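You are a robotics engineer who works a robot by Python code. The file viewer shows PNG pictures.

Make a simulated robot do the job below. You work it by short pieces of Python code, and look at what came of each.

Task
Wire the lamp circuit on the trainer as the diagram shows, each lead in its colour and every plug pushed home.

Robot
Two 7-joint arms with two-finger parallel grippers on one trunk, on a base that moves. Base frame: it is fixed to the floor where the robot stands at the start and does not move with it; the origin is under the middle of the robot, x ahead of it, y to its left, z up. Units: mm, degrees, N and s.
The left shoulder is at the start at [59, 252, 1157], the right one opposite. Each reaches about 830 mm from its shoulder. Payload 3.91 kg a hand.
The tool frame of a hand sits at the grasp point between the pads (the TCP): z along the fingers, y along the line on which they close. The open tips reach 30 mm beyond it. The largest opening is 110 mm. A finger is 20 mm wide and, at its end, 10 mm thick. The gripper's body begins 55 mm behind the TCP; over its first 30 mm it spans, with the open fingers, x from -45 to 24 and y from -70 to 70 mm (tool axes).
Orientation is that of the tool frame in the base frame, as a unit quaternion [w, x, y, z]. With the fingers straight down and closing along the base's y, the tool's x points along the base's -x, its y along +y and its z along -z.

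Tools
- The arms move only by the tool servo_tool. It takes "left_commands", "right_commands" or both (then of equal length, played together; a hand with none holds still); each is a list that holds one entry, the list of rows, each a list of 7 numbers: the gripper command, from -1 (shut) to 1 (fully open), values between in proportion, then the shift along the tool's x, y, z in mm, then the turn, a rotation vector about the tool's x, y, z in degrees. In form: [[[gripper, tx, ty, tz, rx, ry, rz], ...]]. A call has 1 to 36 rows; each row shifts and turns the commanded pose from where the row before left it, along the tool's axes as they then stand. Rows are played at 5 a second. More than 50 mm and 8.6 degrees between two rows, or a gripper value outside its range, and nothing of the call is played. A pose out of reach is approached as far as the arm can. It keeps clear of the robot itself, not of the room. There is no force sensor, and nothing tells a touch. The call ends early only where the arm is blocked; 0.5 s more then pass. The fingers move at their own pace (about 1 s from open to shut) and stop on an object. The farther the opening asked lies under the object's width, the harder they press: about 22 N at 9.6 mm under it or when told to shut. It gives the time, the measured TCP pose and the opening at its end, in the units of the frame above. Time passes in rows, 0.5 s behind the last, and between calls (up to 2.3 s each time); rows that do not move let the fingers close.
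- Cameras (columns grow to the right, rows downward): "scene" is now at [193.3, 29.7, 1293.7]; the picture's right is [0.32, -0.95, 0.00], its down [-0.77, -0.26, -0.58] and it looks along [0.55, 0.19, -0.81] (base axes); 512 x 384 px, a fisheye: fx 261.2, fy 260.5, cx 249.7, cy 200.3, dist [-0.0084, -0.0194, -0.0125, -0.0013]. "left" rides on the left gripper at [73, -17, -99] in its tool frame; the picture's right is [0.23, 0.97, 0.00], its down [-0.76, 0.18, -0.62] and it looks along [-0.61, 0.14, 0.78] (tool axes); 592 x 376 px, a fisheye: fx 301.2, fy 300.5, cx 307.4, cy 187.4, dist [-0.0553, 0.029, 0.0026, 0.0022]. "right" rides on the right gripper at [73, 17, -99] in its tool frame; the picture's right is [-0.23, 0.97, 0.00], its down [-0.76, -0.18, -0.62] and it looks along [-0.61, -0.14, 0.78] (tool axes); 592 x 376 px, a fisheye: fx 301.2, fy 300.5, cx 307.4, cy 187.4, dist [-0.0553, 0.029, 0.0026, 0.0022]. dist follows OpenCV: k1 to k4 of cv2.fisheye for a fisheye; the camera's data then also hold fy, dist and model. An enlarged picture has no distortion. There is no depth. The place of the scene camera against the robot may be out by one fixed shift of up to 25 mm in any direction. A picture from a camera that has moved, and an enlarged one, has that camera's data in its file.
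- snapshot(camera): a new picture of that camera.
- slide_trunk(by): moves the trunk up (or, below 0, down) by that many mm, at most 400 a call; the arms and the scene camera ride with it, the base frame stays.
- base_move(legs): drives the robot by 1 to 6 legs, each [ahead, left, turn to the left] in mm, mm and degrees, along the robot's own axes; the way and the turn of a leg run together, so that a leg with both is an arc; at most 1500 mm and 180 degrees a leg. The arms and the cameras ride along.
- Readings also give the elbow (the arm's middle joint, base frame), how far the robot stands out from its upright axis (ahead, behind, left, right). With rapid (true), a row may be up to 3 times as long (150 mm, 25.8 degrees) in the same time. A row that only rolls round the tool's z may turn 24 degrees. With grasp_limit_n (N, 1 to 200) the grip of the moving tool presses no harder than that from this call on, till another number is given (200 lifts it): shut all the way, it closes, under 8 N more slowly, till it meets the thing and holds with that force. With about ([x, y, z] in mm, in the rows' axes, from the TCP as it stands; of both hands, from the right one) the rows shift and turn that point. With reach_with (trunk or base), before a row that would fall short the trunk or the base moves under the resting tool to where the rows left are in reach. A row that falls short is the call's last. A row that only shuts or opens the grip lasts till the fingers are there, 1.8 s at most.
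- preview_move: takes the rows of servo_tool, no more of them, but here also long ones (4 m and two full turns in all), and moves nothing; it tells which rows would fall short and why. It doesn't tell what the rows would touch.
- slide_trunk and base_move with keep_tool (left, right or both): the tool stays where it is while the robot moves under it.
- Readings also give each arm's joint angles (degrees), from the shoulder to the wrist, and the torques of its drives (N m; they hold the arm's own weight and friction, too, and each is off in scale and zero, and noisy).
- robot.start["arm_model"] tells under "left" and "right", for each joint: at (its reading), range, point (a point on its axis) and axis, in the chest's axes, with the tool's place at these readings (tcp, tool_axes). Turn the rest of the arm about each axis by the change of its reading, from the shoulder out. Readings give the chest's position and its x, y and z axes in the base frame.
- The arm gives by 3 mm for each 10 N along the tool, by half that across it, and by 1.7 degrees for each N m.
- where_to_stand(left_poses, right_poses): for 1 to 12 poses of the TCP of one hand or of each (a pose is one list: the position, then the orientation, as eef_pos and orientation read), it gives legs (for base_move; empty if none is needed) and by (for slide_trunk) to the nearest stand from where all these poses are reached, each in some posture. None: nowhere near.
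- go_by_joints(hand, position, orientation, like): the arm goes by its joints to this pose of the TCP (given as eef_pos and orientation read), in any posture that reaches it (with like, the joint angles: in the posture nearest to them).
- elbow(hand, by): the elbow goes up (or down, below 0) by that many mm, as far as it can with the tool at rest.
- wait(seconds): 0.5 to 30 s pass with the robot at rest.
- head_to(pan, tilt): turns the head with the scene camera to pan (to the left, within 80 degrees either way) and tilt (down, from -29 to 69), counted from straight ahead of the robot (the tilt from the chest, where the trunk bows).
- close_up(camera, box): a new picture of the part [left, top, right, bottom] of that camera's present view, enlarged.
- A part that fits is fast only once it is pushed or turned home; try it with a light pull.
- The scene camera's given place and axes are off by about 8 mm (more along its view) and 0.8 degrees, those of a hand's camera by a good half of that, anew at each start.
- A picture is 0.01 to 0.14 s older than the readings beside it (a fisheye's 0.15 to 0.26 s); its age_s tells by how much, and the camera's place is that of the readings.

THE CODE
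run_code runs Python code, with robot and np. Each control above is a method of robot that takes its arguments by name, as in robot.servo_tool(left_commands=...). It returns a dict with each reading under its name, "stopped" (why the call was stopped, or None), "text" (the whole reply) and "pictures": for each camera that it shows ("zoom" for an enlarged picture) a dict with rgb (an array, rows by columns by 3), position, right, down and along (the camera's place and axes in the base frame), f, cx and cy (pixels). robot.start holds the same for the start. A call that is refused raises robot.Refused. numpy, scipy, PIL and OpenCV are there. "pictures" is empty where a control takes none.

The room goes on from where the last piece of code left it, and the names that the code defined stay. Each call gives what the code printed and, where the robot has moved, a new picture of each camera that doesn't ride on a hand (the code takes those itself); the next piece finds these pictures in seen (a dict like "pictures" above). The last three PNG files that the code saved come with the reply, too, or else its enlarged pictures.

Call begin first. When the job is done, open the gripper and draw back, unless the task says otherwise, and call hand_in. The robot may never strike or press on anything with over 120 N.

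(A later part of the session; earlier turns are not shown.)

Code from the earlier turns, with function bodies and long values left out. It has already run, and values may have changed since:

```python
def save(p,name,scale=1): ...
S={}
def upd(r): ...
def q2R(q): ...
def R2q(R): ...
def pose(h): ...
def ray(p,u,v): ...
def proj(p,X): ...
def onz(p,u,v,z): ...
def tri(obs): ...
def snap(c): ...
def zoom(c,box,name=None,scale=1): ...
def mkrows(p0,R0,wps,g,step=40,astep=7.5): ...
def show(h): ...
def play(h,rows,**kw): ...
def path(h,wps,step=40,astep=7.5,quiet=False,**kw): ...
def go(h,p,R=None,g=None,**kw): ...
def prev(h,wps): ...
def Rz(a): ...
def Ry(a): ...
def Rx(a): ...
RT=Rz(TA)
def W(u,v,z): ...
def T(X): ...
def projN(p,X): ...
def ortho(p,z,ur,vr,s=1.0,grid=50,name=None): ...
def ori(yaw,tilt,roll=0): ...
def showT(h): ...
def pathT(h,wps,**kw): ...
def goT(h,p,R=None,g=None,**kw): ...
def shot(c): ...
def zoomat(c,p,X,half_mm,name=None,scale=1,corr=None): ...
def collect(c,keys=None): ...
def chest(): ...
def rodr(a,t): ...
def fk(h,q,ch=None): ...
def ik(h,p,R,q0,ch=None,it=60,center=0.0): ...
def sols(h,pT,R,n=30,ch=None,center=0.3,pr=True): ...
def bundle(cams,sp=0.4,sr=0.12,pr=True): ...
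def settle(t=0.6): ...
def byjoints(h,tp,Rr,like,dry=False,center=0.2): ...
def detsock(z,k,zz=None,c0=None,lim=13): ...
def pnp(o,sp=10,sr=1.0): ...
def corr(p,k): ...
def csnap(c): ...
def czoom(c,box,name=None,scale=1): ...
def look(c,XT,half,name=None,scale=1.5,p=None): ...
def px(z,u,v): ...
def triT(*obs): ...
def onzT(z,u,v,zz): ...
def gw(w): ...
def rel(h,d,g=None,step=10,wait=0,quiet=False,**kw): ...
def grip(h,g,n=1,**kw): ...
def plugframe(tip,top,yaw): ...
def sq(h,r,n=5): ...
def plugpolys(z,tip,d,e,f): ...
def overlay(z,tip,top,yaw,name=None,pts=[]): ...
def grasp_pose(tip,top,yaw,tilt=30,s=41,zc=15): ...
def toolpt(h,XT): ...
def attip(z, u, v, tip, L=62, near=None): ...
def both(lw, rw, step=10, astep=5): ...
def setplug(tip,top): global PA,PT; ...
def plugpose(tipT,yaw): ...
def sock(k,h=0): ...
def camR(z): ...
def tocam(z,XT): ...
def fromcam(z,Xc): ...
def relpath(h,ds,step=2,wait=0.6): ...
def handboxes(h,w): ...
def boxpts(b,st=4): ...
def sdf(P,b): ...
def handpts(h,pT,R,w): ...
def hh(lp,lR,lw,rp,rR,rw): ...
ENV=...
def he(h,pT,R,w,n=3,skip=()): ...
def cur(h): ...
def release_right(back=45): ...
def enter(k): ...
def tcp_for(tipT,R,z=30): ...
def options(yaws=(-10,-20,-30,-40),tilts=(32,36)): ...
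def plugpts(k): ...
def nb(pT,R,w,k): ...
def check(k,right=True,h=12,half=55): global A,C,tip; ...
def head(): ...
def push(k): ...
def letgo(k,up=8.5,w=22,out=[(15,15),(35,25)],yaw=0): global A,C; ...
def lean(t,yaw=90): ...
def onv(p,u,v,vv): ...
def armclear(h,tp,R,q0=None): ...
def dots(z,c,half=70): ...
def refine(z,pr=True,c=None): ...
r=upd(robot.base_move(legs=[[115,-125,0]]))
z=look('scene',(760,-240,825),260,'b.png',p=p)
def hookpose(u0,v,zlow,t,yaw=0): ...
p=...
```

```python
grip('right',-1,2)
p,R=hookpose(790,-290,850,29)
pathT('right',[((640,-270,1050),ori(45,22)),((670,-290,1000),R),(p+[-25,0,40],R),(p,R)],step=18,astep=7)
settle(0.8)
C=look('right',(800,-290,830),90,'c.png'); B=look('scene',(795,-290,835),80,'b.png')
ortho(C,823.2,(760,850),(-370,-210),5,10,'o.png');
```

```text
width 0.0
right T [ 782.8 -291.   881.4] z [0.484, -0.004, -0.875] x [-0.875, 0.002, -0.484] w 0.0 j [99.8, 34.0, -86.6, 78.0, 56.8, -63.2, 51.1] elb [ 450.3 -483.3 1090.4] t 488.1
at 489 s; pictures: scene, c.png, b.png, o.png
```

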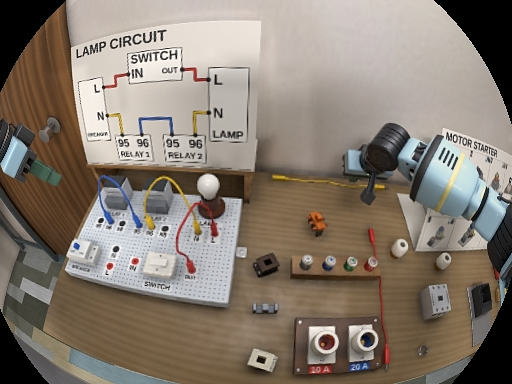

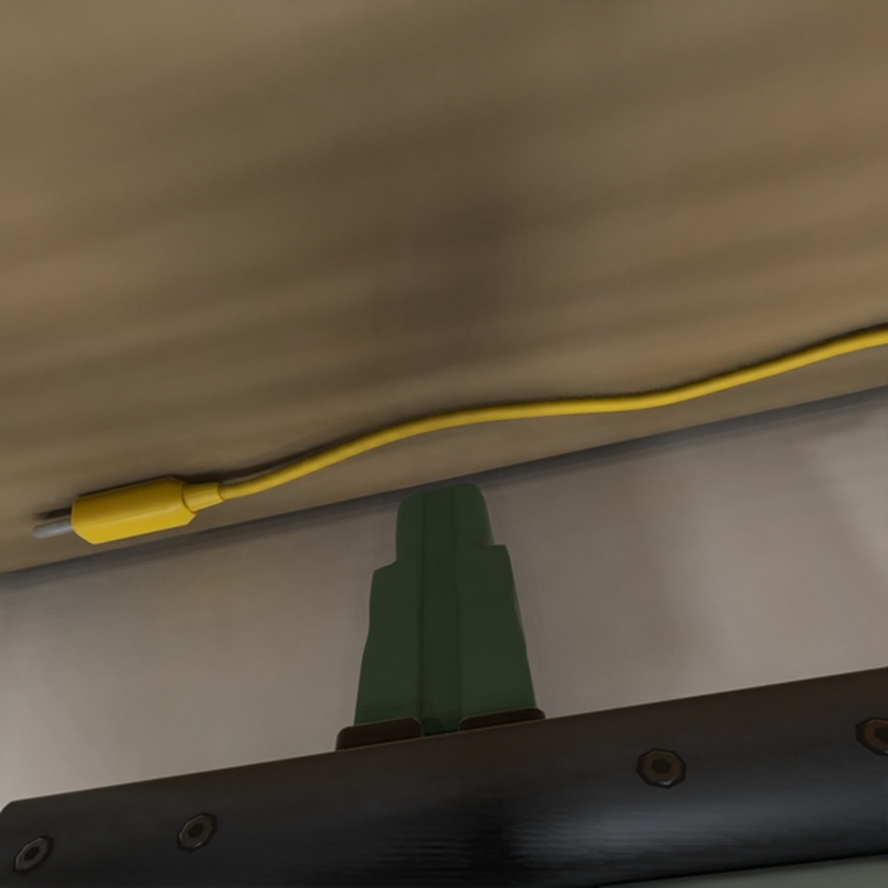

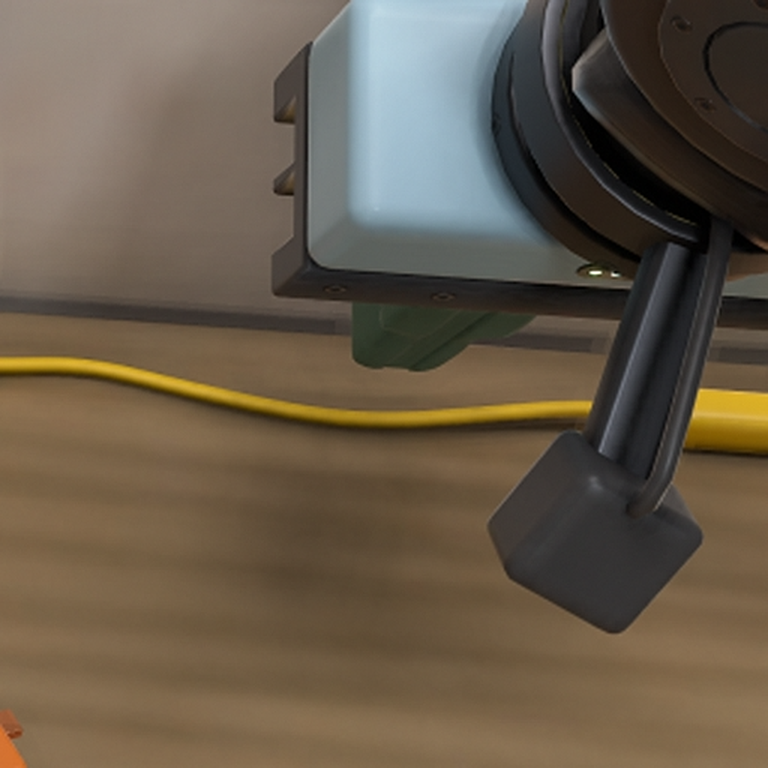

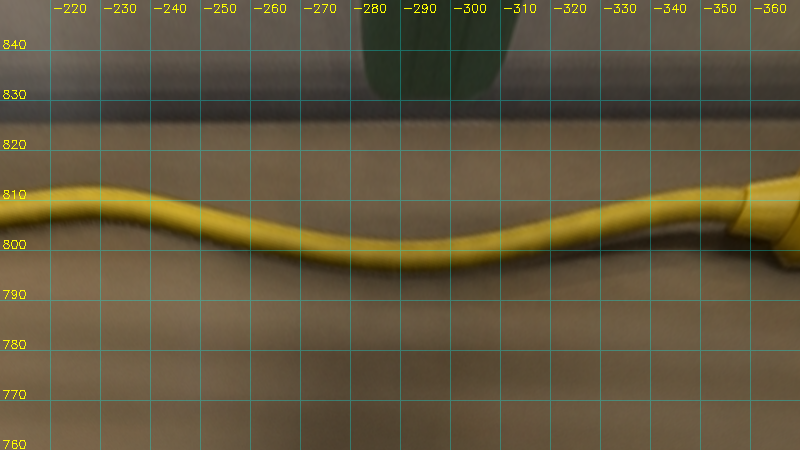

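```python
p,R=hookpose(806.5,-291,830,29)
goT('right',p+[0,0,8],R,step=8); goT('right',p,R,step=4); settle(0.6); showT('right'); print(S['right_joint torques'])
C=look('right',(800,-290,825),45,'a.png')
p,R=hookpose(806.5,-291,821.5,29)
goT('right',p,R,step=2); settle(0.6); showT('right'); print(p,S['right_joint torques'])
C=look('right',(800,-290,825),45,'b.png')
relpath('right',[(-28,0,0)],step=3); print(S['right_joint torques'])
C=look('right',(780,-290,825),120,'c.png')
```

```text
right T [ 802.3 -291.1  869.1] z [0.488, -0.002, -0.873] x [-0.873, -0.001, -0.488] w 0.0 j [98.9, 30.9, -86.2, 71.2, 57.5, -60.8, 47.7] elb [ 461.7 -468.7 1084.5] t 489.9
right T [ 798.3 -292.1  860.8] z [0.477, 0.006, -0.879] x [-0.879, 0.003, -0.477] w 0.0 j [98.0, 30.9, -86.1, 70.9, 57.6, -60.3, 47.5] elb [ 457.8 -464.5 1081.7] t 490.8
right T [ 798.4 -292.1  861.1] z [0.477, 0.006, -0.879] x [-0.879, 0.003, -0.477] w 0.0 j [98.1, 30.9, -86.1, 70.9, 57.7, -60.3, 47.5] elb [ 457.8 -464.5 1081.7] t 491.4
[20.99, 2.05, 5.51, 2.11, -0.42, 0.43, -0.23]
right T [ 802.3 -290.2  851.4] z [0.485, 0.001, -0.875] x [-0.875, -0.003, -0.485] w 0.0 j [97.3, 30.0, -86.3, 69.6, 56.5, -59.2, 47.7] elb [ 459.2 -461.2 1075.9] t 492.9
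right T [ 802.1 -290.5  851.4] z [0.486, -0.004, -0.874] x [-0.874, 0.0, -0.486] w 0.0 j [97.3, 30.0, -86.3, 69.6, 56.4, -59.2, 47.7] elb [ 459.2 -461.2 1075.9] t 493.5
[ 800.7 -291.   852.6] [21.11, 2.13, 5.4, 2.18, -0.44, 0.41, -0.23]
right T [ 774.5 -289.3  852.9] z [0.486, -0.002, -0.874] x [-0.874, 0.001, -0.486] w 0.0 j [97.5, 34.2, -88.0, 78.8, 54.4, -60.9, 53.4] elb [ 446.6 -484.4 1080.1] t 496.3
[19.54, 1.4, 5.81, 2.03, -0.45, 0.38, -0.25]
at 497 s; pictures: scene, a.png, b.png, c.png
```

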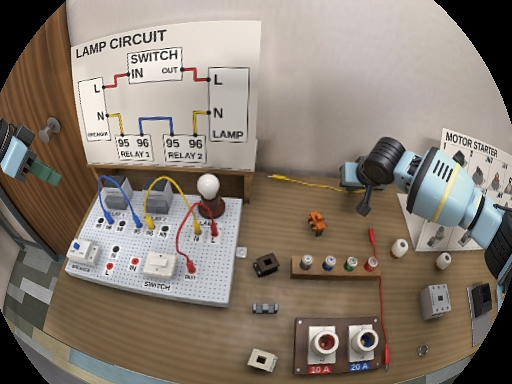

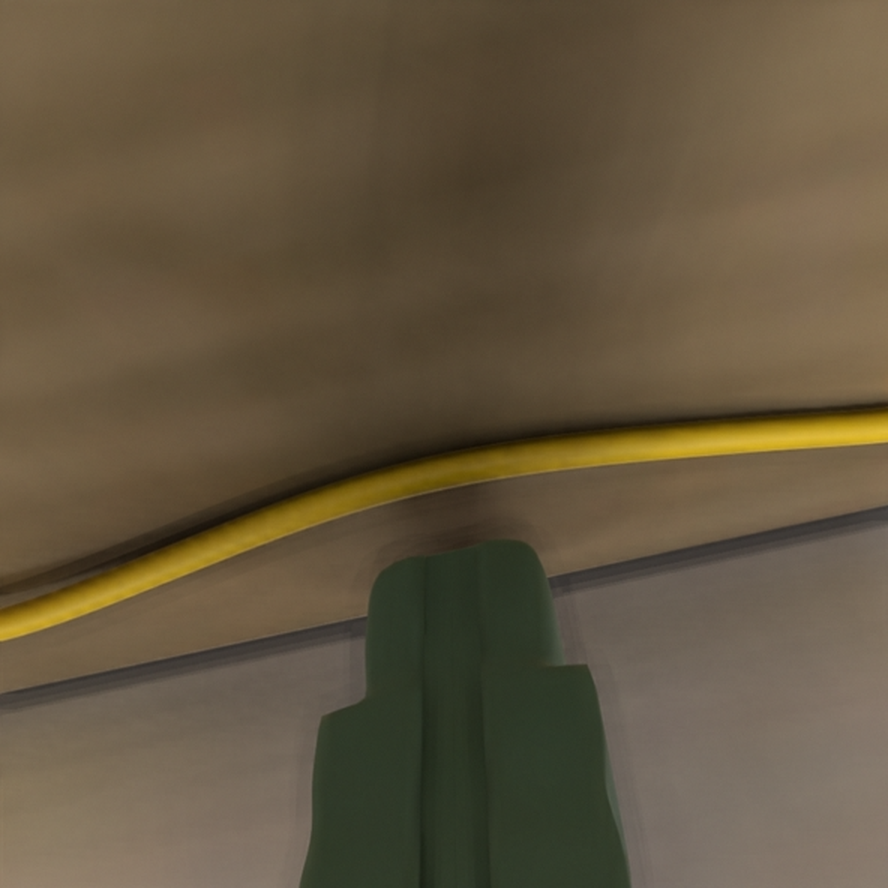

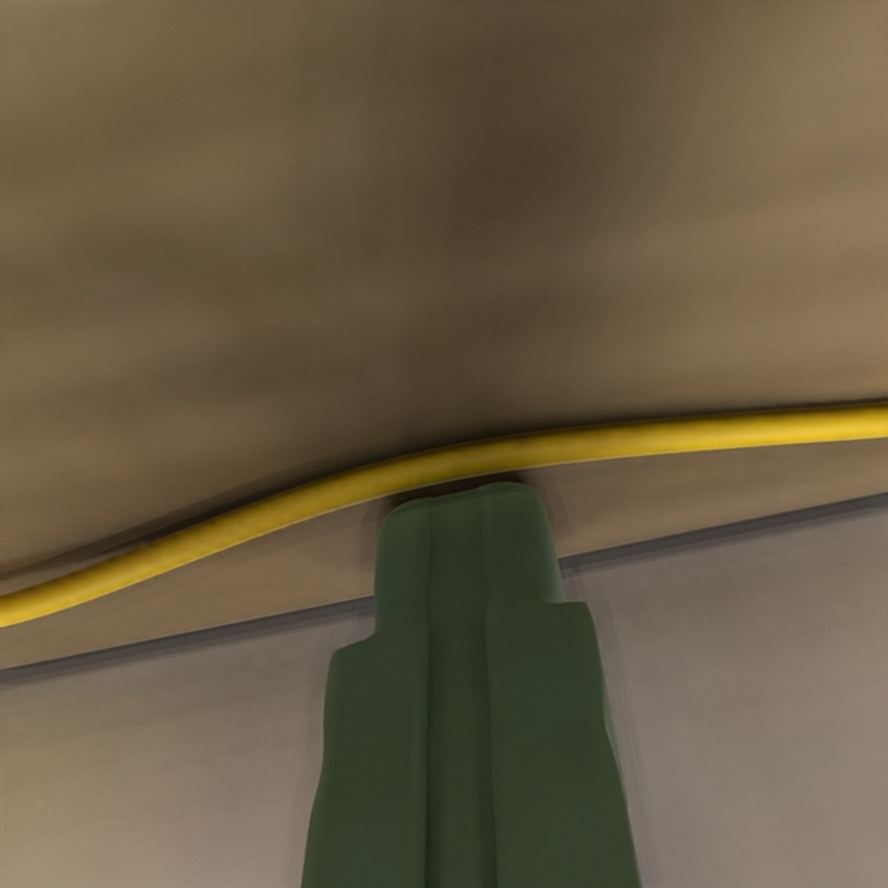

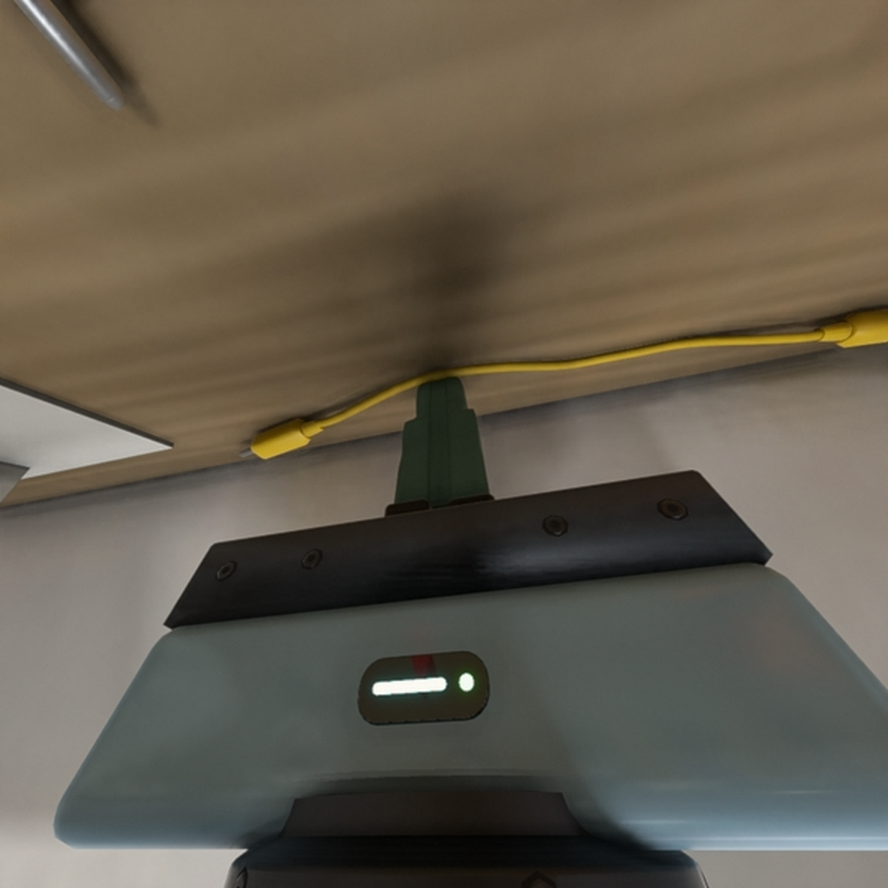

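```python
relpath('right',[(-35,-3,-0.5)],step=3)
relpath('right',[(4,0,1),(4,0,12),(0,0,50)],step=8)
C=look('right',(770,-290,825),190,'c.png')
ortho(C,825,(690,840),(-450,-130),3,10,'o.png');
```

```text
right T [ 739.7 -293.5  853.2] z [0.488, -0.0, -0.873] x [-0.873, 0.001, -0.488] w 0.0 j [96.2, 39.2, -87.9, 88.9, 51.0, -63.3, 58.7] elb [ 433.7 -508.8 1077.5] t 501.8
right T [ 747.1 -294.1  915.4] z [0.486, -0.001, -0.874] x [-0.874, -0.001, -0.486] w 0.0 j [101.9, 40.0, -85.8, 90.8, 56.7, -68.9, 56.1] elb [ 433.3 -510.9 1105.6] t 504.9
at 505 s; pictures: scene, c.png, o.png
```

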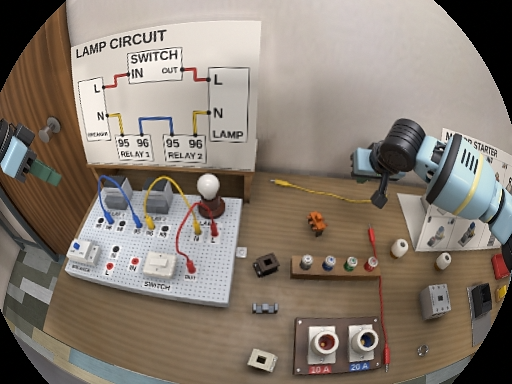

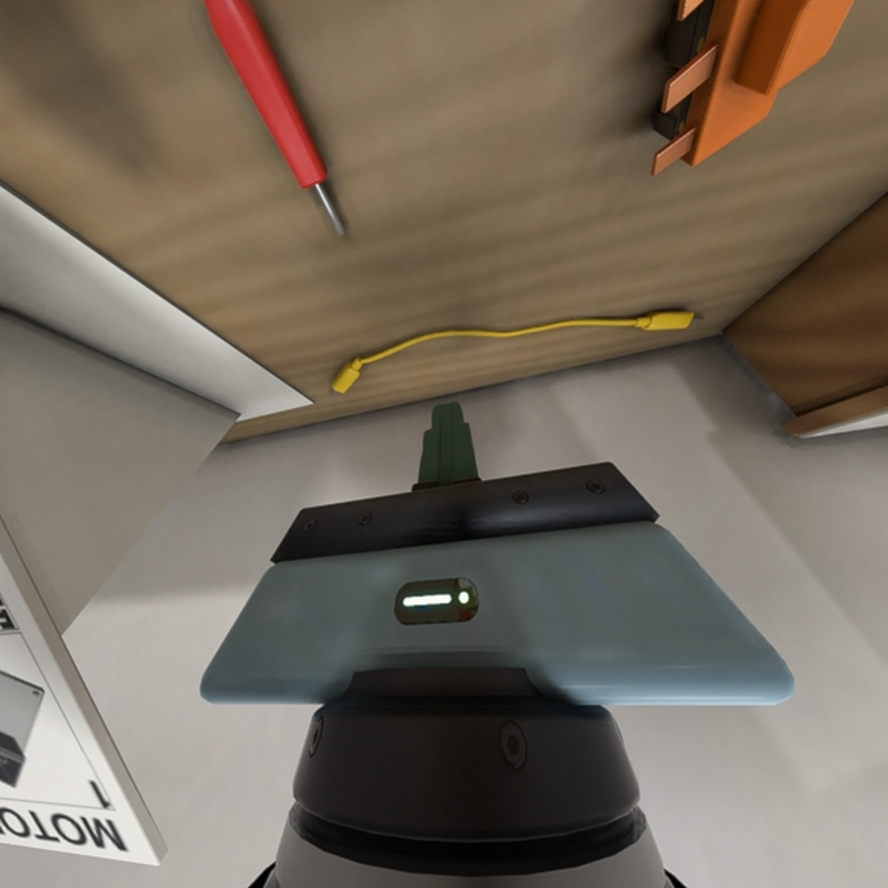

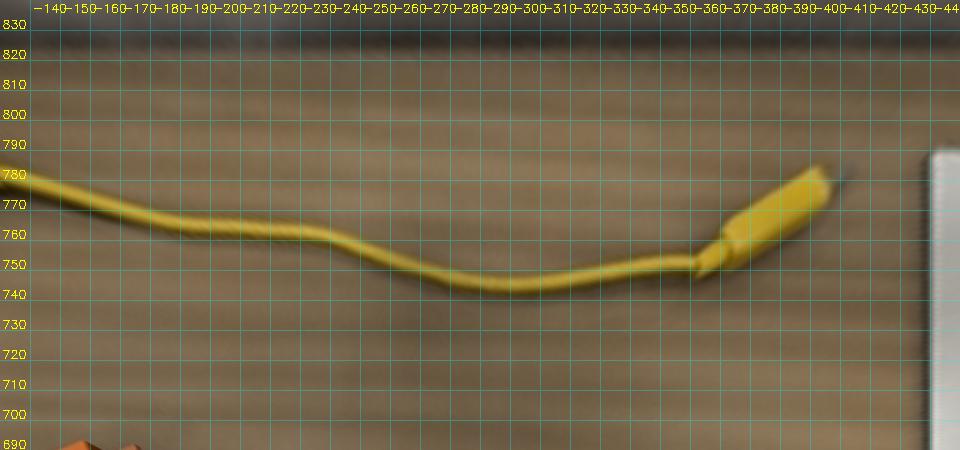

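```python
for yaw in (90,97):
    R=ori(yaw,0); p=np.array([749,-319,851.2])
    print(yaw,he('right',p,R,18,5)); q,el,wr,cl=armclear('right',p,R); print(q.round(),el,wr,cl, ik('right',W(*p),R,S['right_joint angles'])[1:3])
R=ori(95,0)
pathT('right',[((720,-270,960),ori(0,22)),((725,-270,960),ori(45,10)),((735,-285,940),R),((745,-312,900),R)],step=15,astep=7)
grip('right',gw(19),2); settle(0.6)
C=look('right',(750,-325,825),70,'c.png'); B=look('scene',(750,-340,880),170,'b.png')
ortho(C,825,(700,800),(-410,-270),6,10,'o.png');
```

```text
90 [(0.0, 'tip', 'table'), (11.0, 'body', 'wall'), (15.0, 'cam', 'poster'), (74.1, 'body', 'cap1'), (89.8, 'box', 'orange')]
[104.  27. -94.  57.  87. -78. -60.] [ 475.  -445.2 1106.7] [ 748.9 -319.  1041.3] [(50, 'poster'), (81, 'wall'), (196, 'cap1')] (np.float64(2.000910980634483e-06), np.float64(37.048930938708736))
97 [(0.0, 'tip', 'table'), (8.6, 'body', 'wall'), (10.8, 'cam', 'poster'), (75.9, 'body', 'cap1'), (88.9, 'box', 'orange')]
[105.  27. -95.  57.  88. -78. -67.] [ 475.1 -445.1 1107.3] [ 748.9 -319.  1041.3] [(50, 'poster'), (81, 'wall'), (196, 'cap1')] (np.float64(2.7011839213781153e-05), np.float64(37.18062365646168))
right T [ 744.9 -312.3  899.5] z [-0.003, -0.002, -1.0] x [0.083, -0.997, 0.002] w 0.0 j [105.5, 28.4, -87.5, 61.5, 84.1, -85.3, -61.5] elb [ 472.4 -455.2 1117.6] t 511.9
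width 19.0
at 513 s; pictures: scene, c.png, b.png, o.png
```

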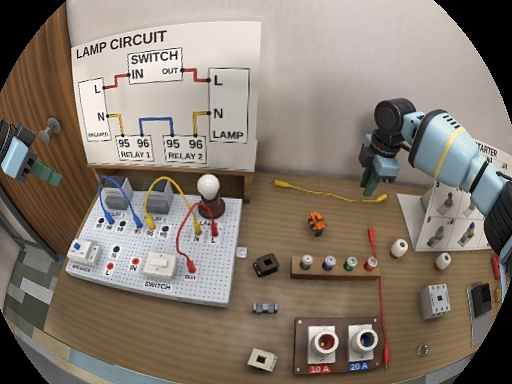

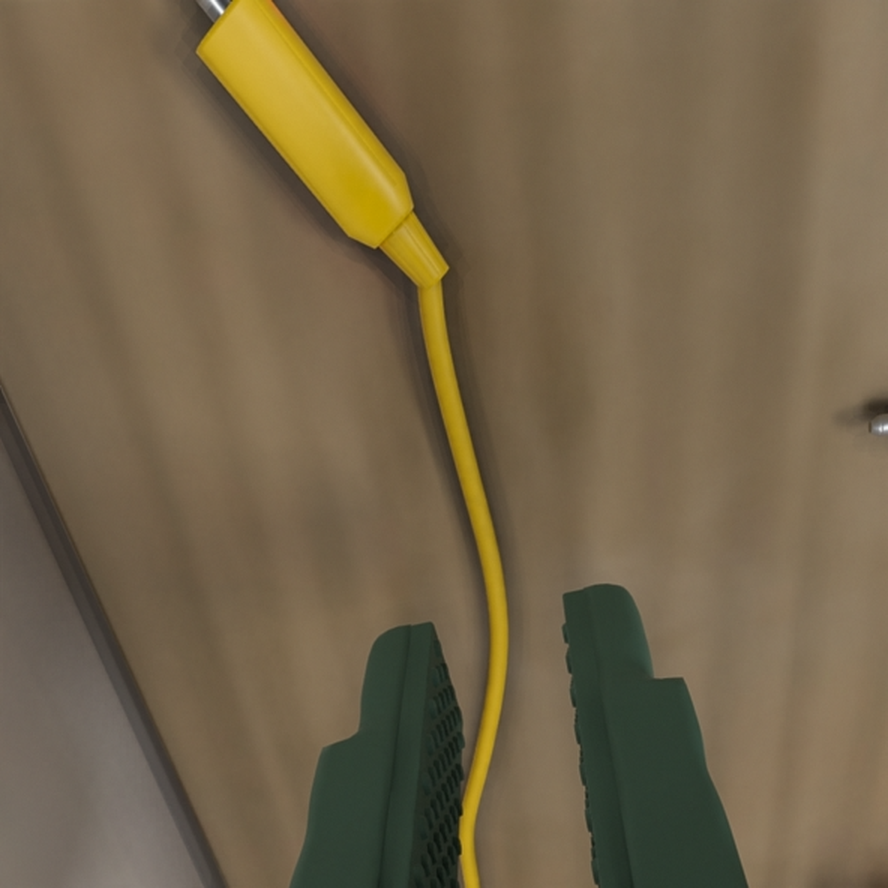

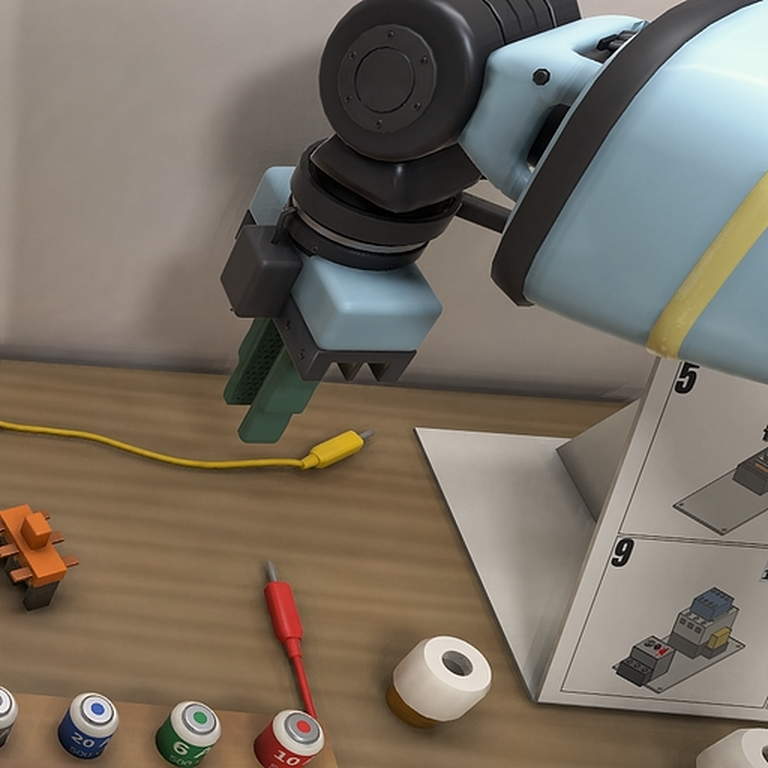

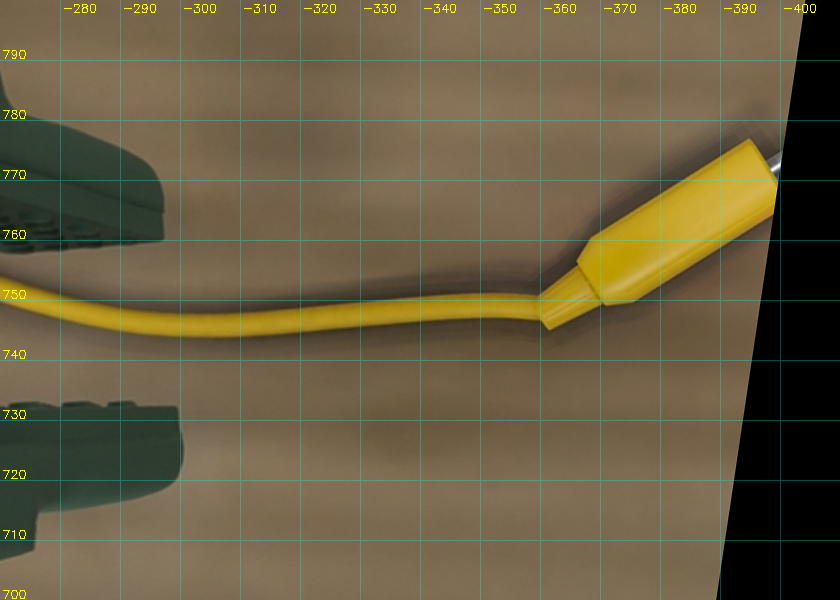

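```python
R=ori(94,0)
goT('right',(747,-324,875),R,step=8); goT('right',(747,-324,858),R,step=5); settle(0.6); showT('right')
goT('right',(747,-324,851.2),R,step=2.5); settle(0.6); showT('right'); print(S['right_joint torques'])
C=look('right',(747,-330,825),50,'a.png')
grip('right',-1,3); settle(0.6); showT('right')
C=look('right',(747,-330,825),50,'c.png')
```

```text
right T [ 747.5 -322.9  875.6] z [0.004, 0.008, -1.0] x [0.074, -0.997, -0.008] w 19.0 j [103.2, 28.8, -87.3, 59.6, 83.2, -82.6, -63.2] elb [ 467.  -452.1 1107.6] t 514.5
right T [ 746.9 -323.3  858.3] z [-0.004, -0.005, -1.0] x [0.071, -0.997, 0.005] w 19.0 j [101.7, 27.8, -87.5, 57.7, 82.4, -81.6, -63.9] elb [ 470.9 -451.4 1095.4] t 515.8
right T [ 746.8 -323.1  858.4] z [-0.002, -0.004, -1.0] x [0.071, -0.997, 0.004] w 19.0 j [101.7, 27.8, -87.5, 57.7, 82.4, -81.6, -63.9] elb [ 470.9 -451.4 1095.4] t 516.4
right T [ 746.6 -324.4  850.5] z [-0.003, -0.002, -1.0] x [0.064, -0.998, 0.002] w 19.0 j [101.0, 27.5, -87.5, 57.0, 82.1, -80.9, -63.8] elb [ 470.1 -450.9 1095.9] t 517.2
right T [ 746.6 -324.4  850.5] z [-0.003, -0.002, -1.0] x [0.064, -0.998, 0.002] w 19.0 j [101.0, 27.5, -87.5, 57.0, 82.1, -80.9, -63.8] elb [ 470.1 -450.9 1095.9] t 517.8
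[21.77, 1.83, 4.42, 1.57, -0.15, 0.08, -0.24]
width 3.0
right T [ 746.6 -324.4  850.5] z [-0.003, -0.002, -1.0] x [0.064, -0.998, 0.002] w 3.0 j [101.0, 27.5, -87.5, 57.0, 82.1, -80.9, -63.8] elb [ 470.1 -450.9 1095.9] t 519.4
at 519 s; pictures: scene, a.png, c.png
```

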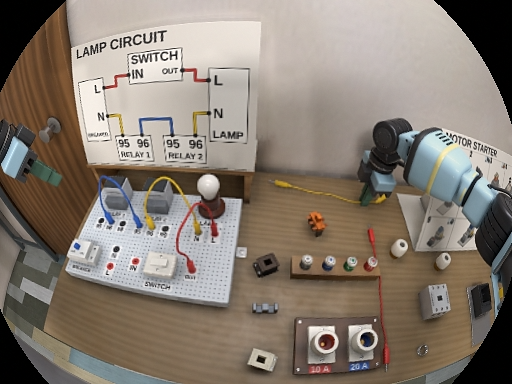

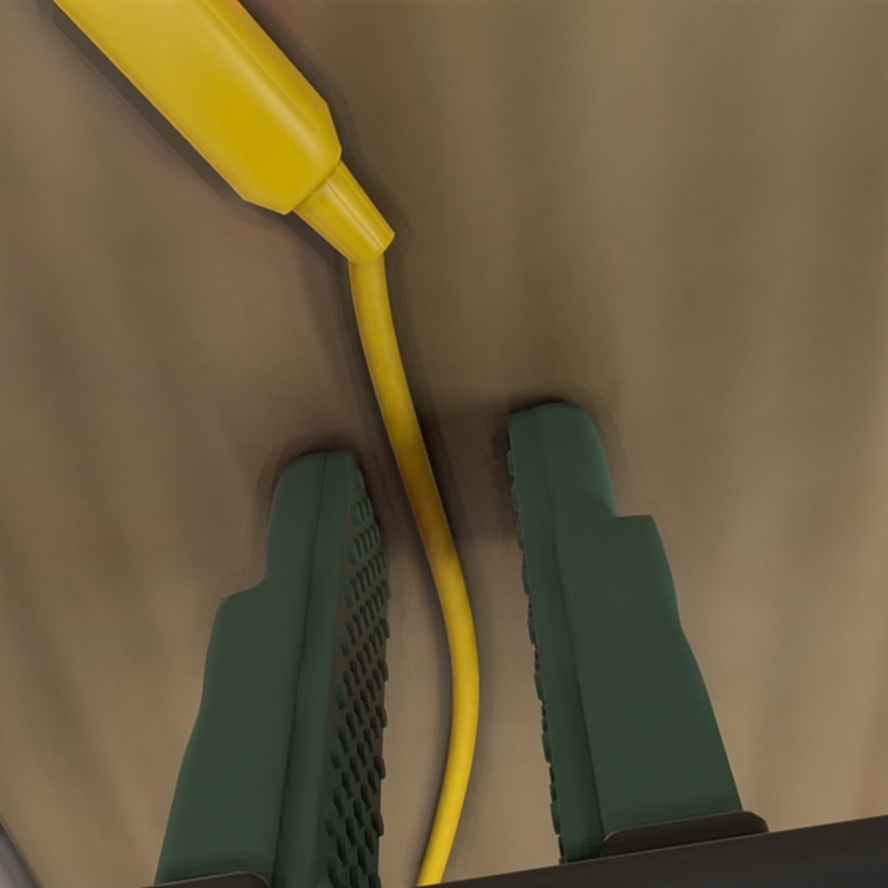

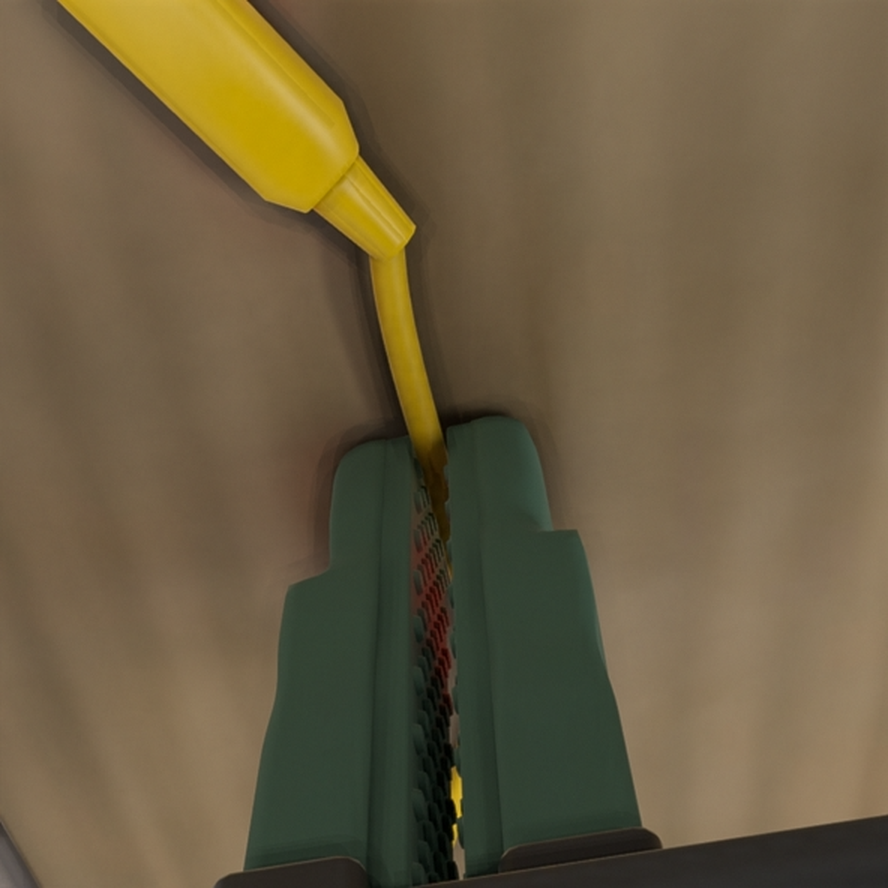

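```python
wps=[((746,-321,870),ori(94,0)),((744,-303,913),ori(93,3)),((741,-270,968),ori(92,8)),((738,-228,1008),ori(90,14)),((735,-205,1055),ori(90,20))]
for p,R in wps: print(he('right',p,R,3,2))
pathT('right',wps,step=8); settle(0.6)
B=look('scene',(750,-200,940),200,'a.png'); print(S['right_gripper_width'])
pathT('right',[((728,-200,1115),ori(90,26)),((715,-200,1175),ori(90,30))],step=8); settle(1.0)
B=look('scene',(720,-180,1030),220,'b.png'); C=look('right',(715,-200,1130),90,'c.png'); print(S['right_gripper_width'])
```

```text
[(10.4, 'cam', 'poster'), (12.5, 'body', 'wall')]
[(14.5, 'body', 'wall'), (22.1, 'cam', 'poster')]
[(17.7, 'body', 'wall'), (44.9, 'cam', 'poster')]
[(22.0, 'body', 'wall'), (81.0, 'cam', 'poster')]
[(25.0, 'body', 'wall'), (104.5, 'cam', 'poster')]
right T [ 734.5 -206.9 1057. ] z [0.001, 0.341, -0.94] x [0.002, -0.94, -0.341] w 3.2 j [114.5, 25.5, -76.2, 65.3, 99.6, -89.7, -49.3] elb [ 483.6 -438.9 1171.8] t 526.4
3.2
right T [ 714.5 -199.2 1174.7] z [-0.0, 0.504, -0.863] x [0.001, -0.863, -0.504] w 3.2 j [121.9, 26.3, -68.5, 64.3, 108.7, -94.9, -45.6] elb [ 474.9 -442.  1210. ] t 531.3
3.2
at 532 s; pictures: scene, a.png, b.png, c.png
```

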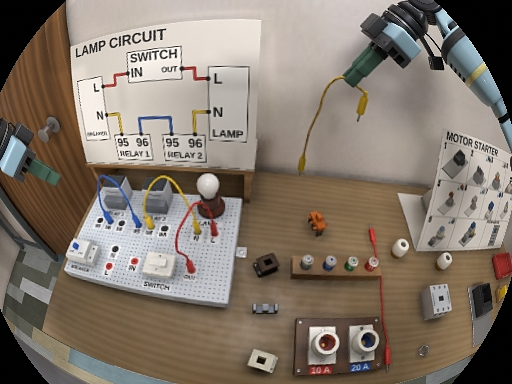

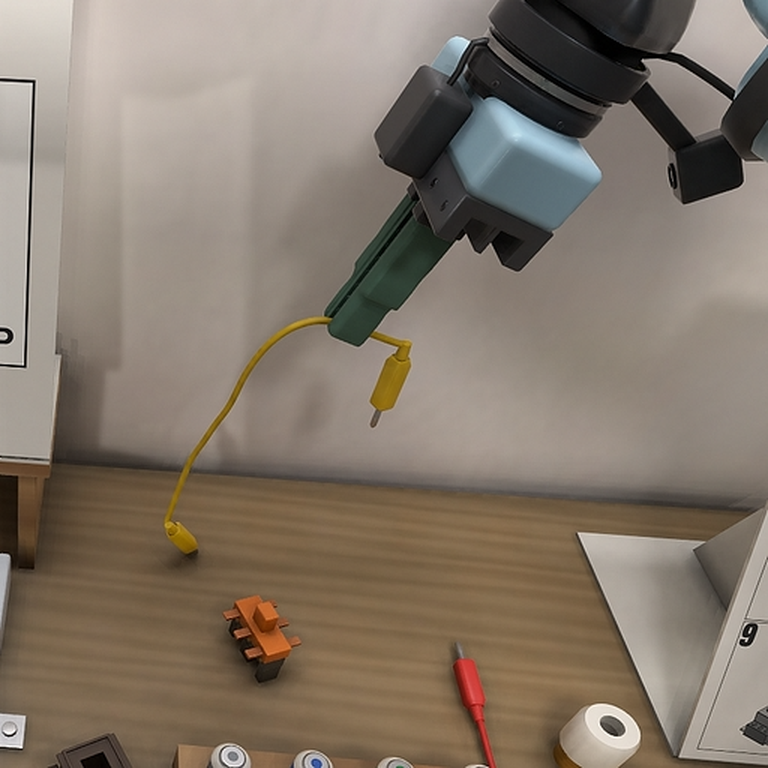

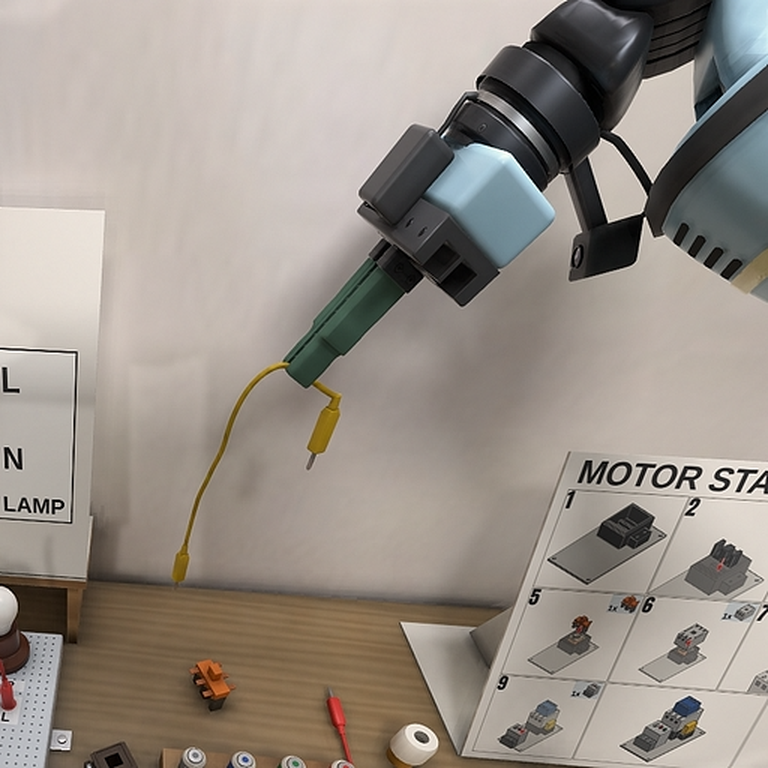

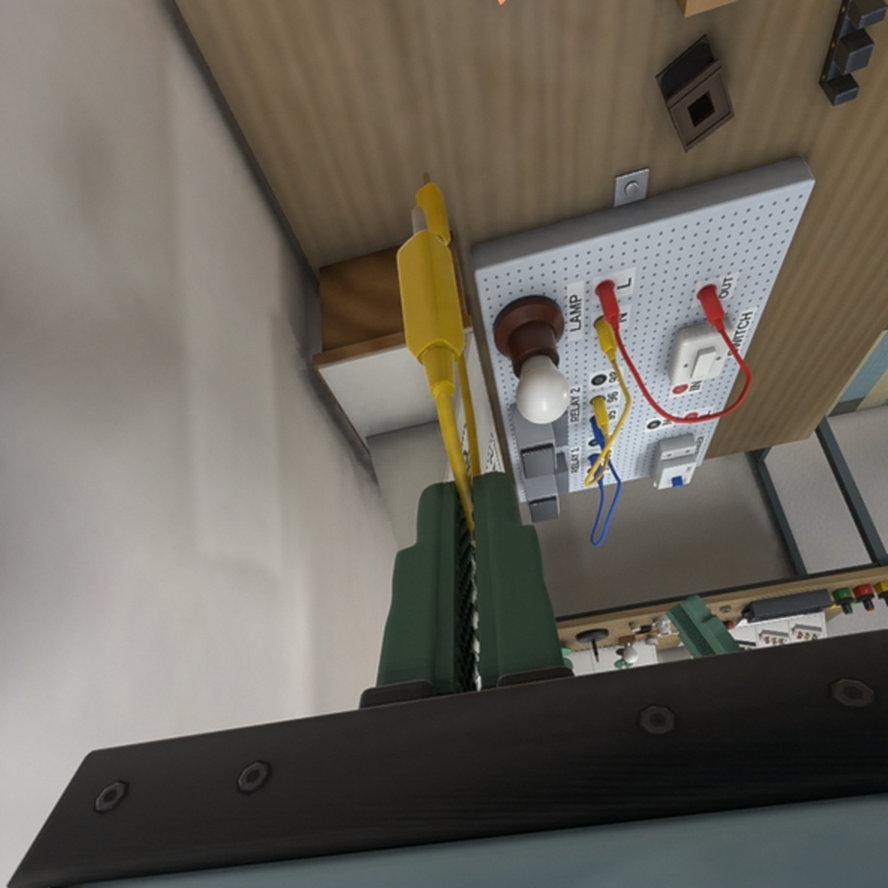

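```python
pathT('right',[((680,-205,1185),ori(90,30)),((570,-225,1185),ori(90,30))],step=10); settle(0.5)
r=upd(robot.base_move(legs=[[-110,145,0]])); print(r['stopped'],S['robot x, y, heading'],T([S['robot x, y, heading'][0],S['robot x, y, heading'][1],0]))
settle(1.0); showT('left'); showT('right')
B=look('scene',(470,-20,1040),200,'b.png')
```

```text
right T [ 571.  -225.8 1183.9] z [0.002, 0.496, -0.868] x [-0.002, -0.868, -0.497] w 3.2 j [120.5, 46.3, -64.7, 104.0, 116.1, -90.8, -24.8] elb [ 416.6 -545.  1200.9] t 536.0
None [-23.2, 69.1, 21.5] [ 3.7 72.8  0. ]
left T [ 426.9  448.6 1079.6] z [0.384, -0.18, -0.906] x [-0.821, 0.383, -0.424] w 18.9 j [110.6, 86.0, -68.4, 126.1, 93.7, -80.3, 16.0] elb [ 113.5  656.3 1169.5] t 540.0
right T [ 460.1  -79.9 1184.5] z [0.001, 0.497, -0.868] x [-0.001, -0.868, -0.497] w 3.2 j [120.5, 46.2, -64.7, 103.9, 116.1, -90.8, -24.8] elb [ 308.2 -397.7 1202.2] t 540.0
at 540 s; pictures: scene, b.png
```

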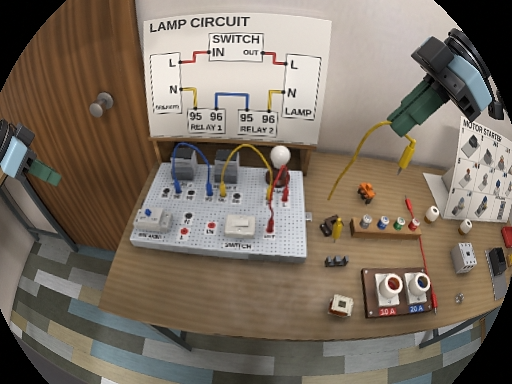

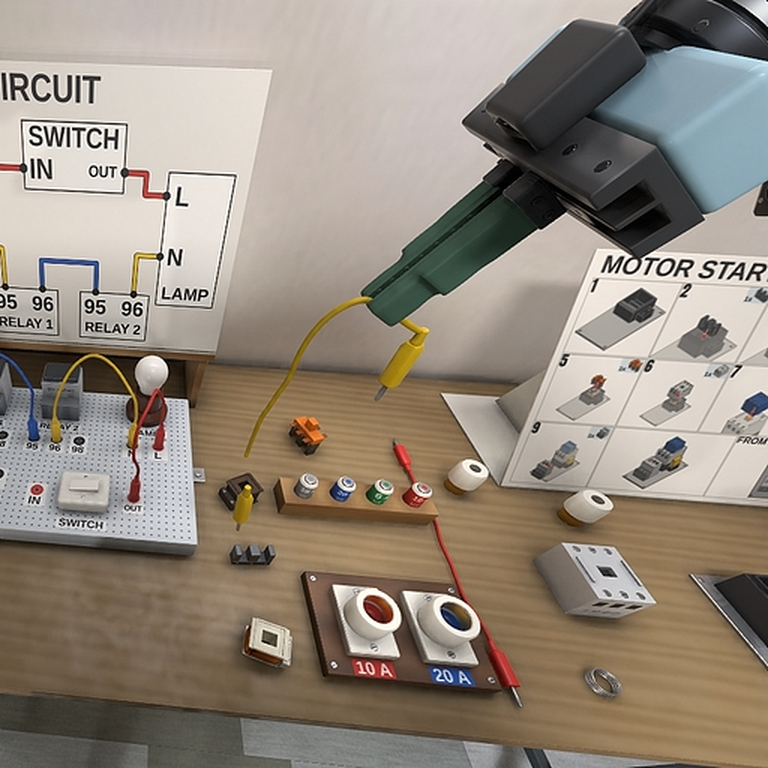

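```python
settle(1.0)
B=look('scene',(460,-20,950),80,'b.png'); C=look('right',(460,-20,950),80,'c.png'); A=look('left',(460,-20,1000),170,'a.png')
```

```text
at 544 s; pictures: scene, b.png, c.png, a.png
```

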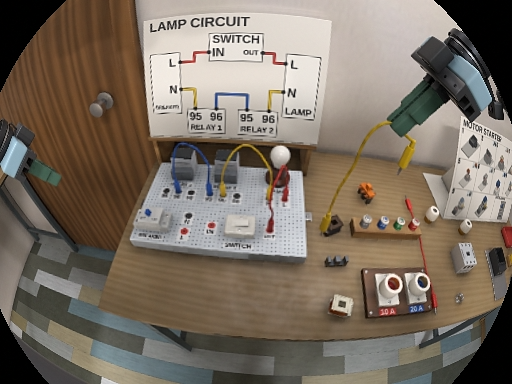

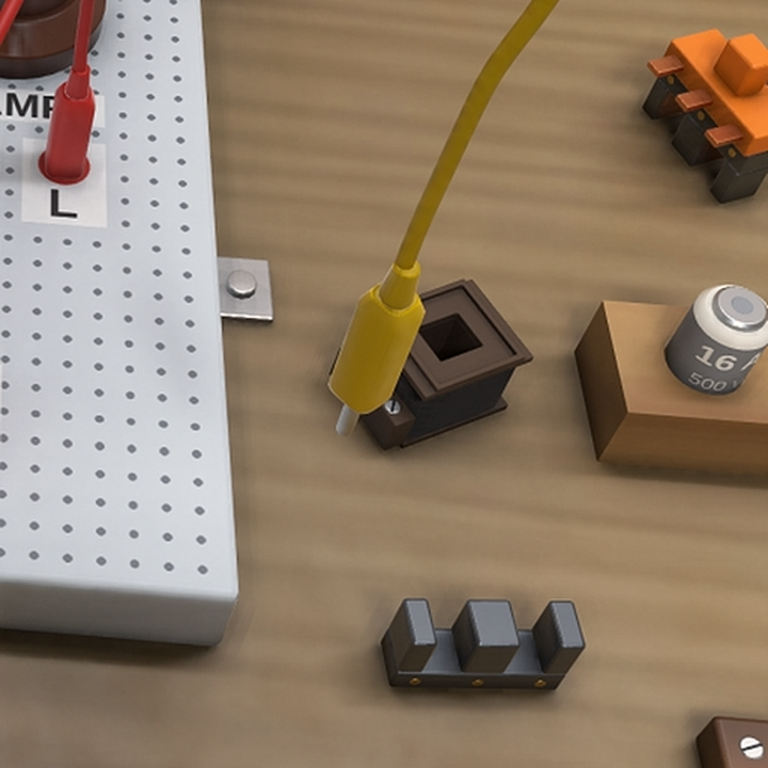

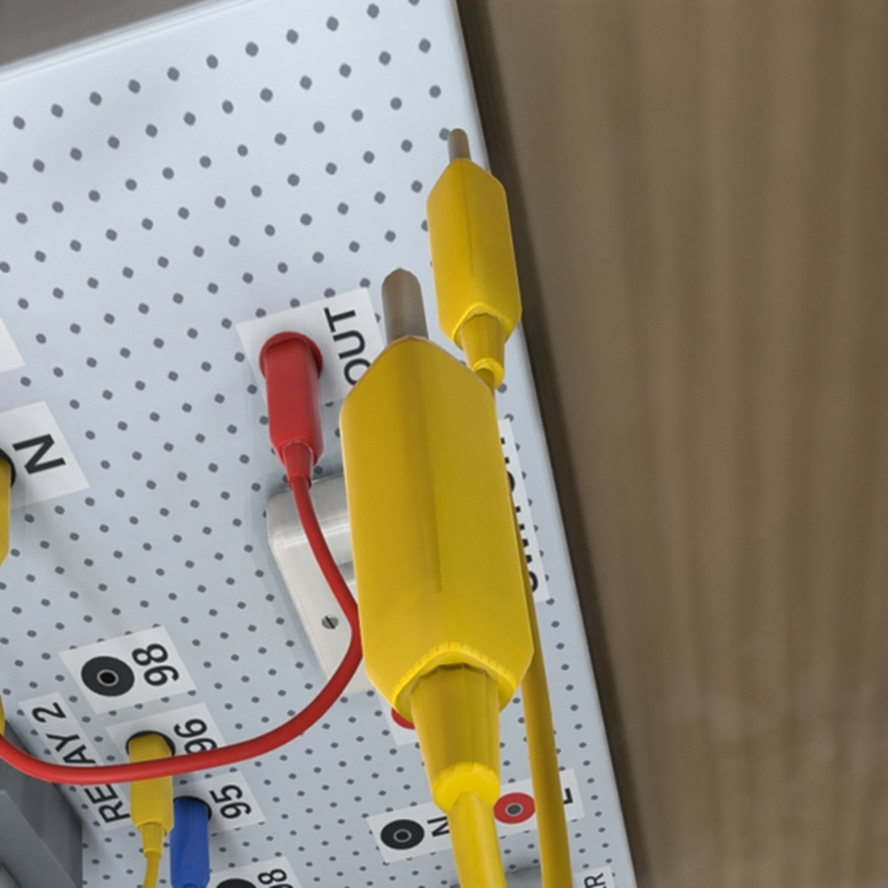

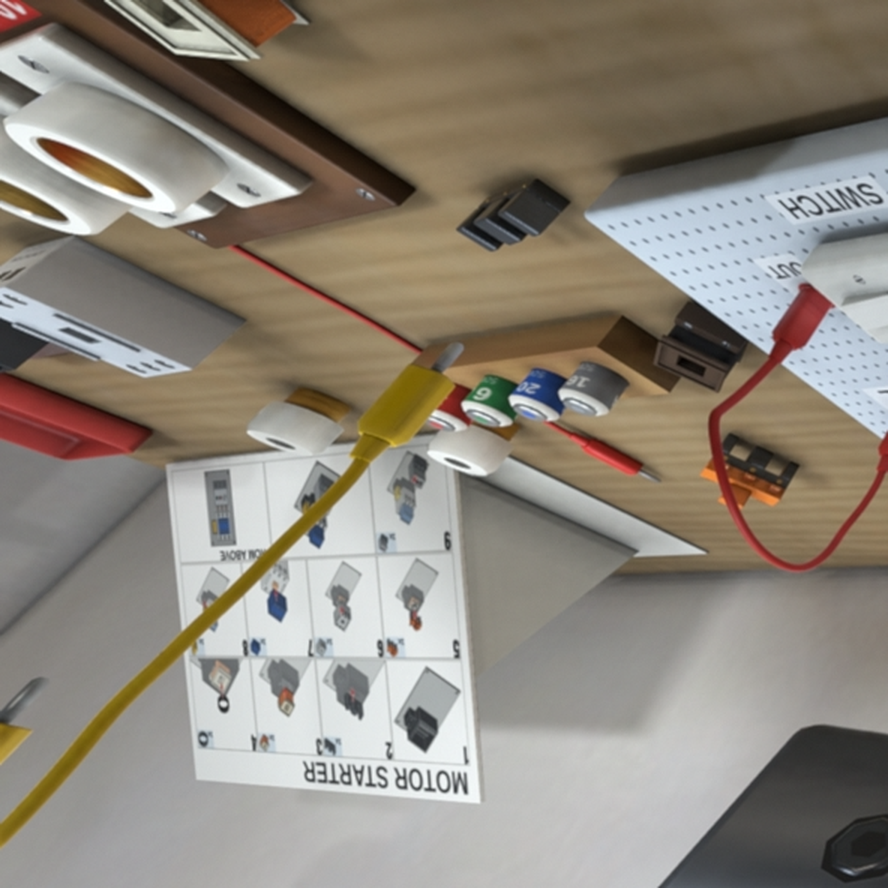

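```python
pathT('right',[((440,-50,1185),ori(90,30)),((440,90,1185),ori(90,30)),((470,140,1180),ori(90,30)),((505,150,1168),ori(90,30))],step=8)
pathT('left',[((430,340,1020),ori(-35,30)),((462,272,965),ori(-45,32))],step=20,astep=6)
grip('left',gw(70),2); settle(4)
A=refine(look('left',(505,210,940),60,'a.png')); B=refine(look('scene',(505,210,940),70,'b.png'))
```

```text
right T [ 506.1  149.2 1166.8] z [0.002, 0.496, -0.868] x [-0.002, -0.868, -0.497] w 3.2 j [123.0, 10.7, -73.0, 80.0, 104.9, -81.4, -17.3] elb [ 387.4 -206.9 1223.3] t 551.1
left T [461.7 273.9 965. ] z [0.375, -0.375, -0.848] x [-0.599, 0.6, -0.53] w 18.9 j [100.2, 63.0, -78.6, 129.2, 71.7, -62.9, 22.8] elb [ 236.8  609.8 1117.1] t 554.1
width 69.5
left ['IN', 'R2_98'] 80 dots [-0.39, -1.1, -0.25, 0.04, 0.03, 0.0] 0.12
scene ['IN', 'BL', 'BN', 'R1_95'] 125 dots [0.13, -0.01, 0.08, 0.02, -0.0, -0.01] 0.08
at 559 s; pictures: scene, a.png, b.png
```

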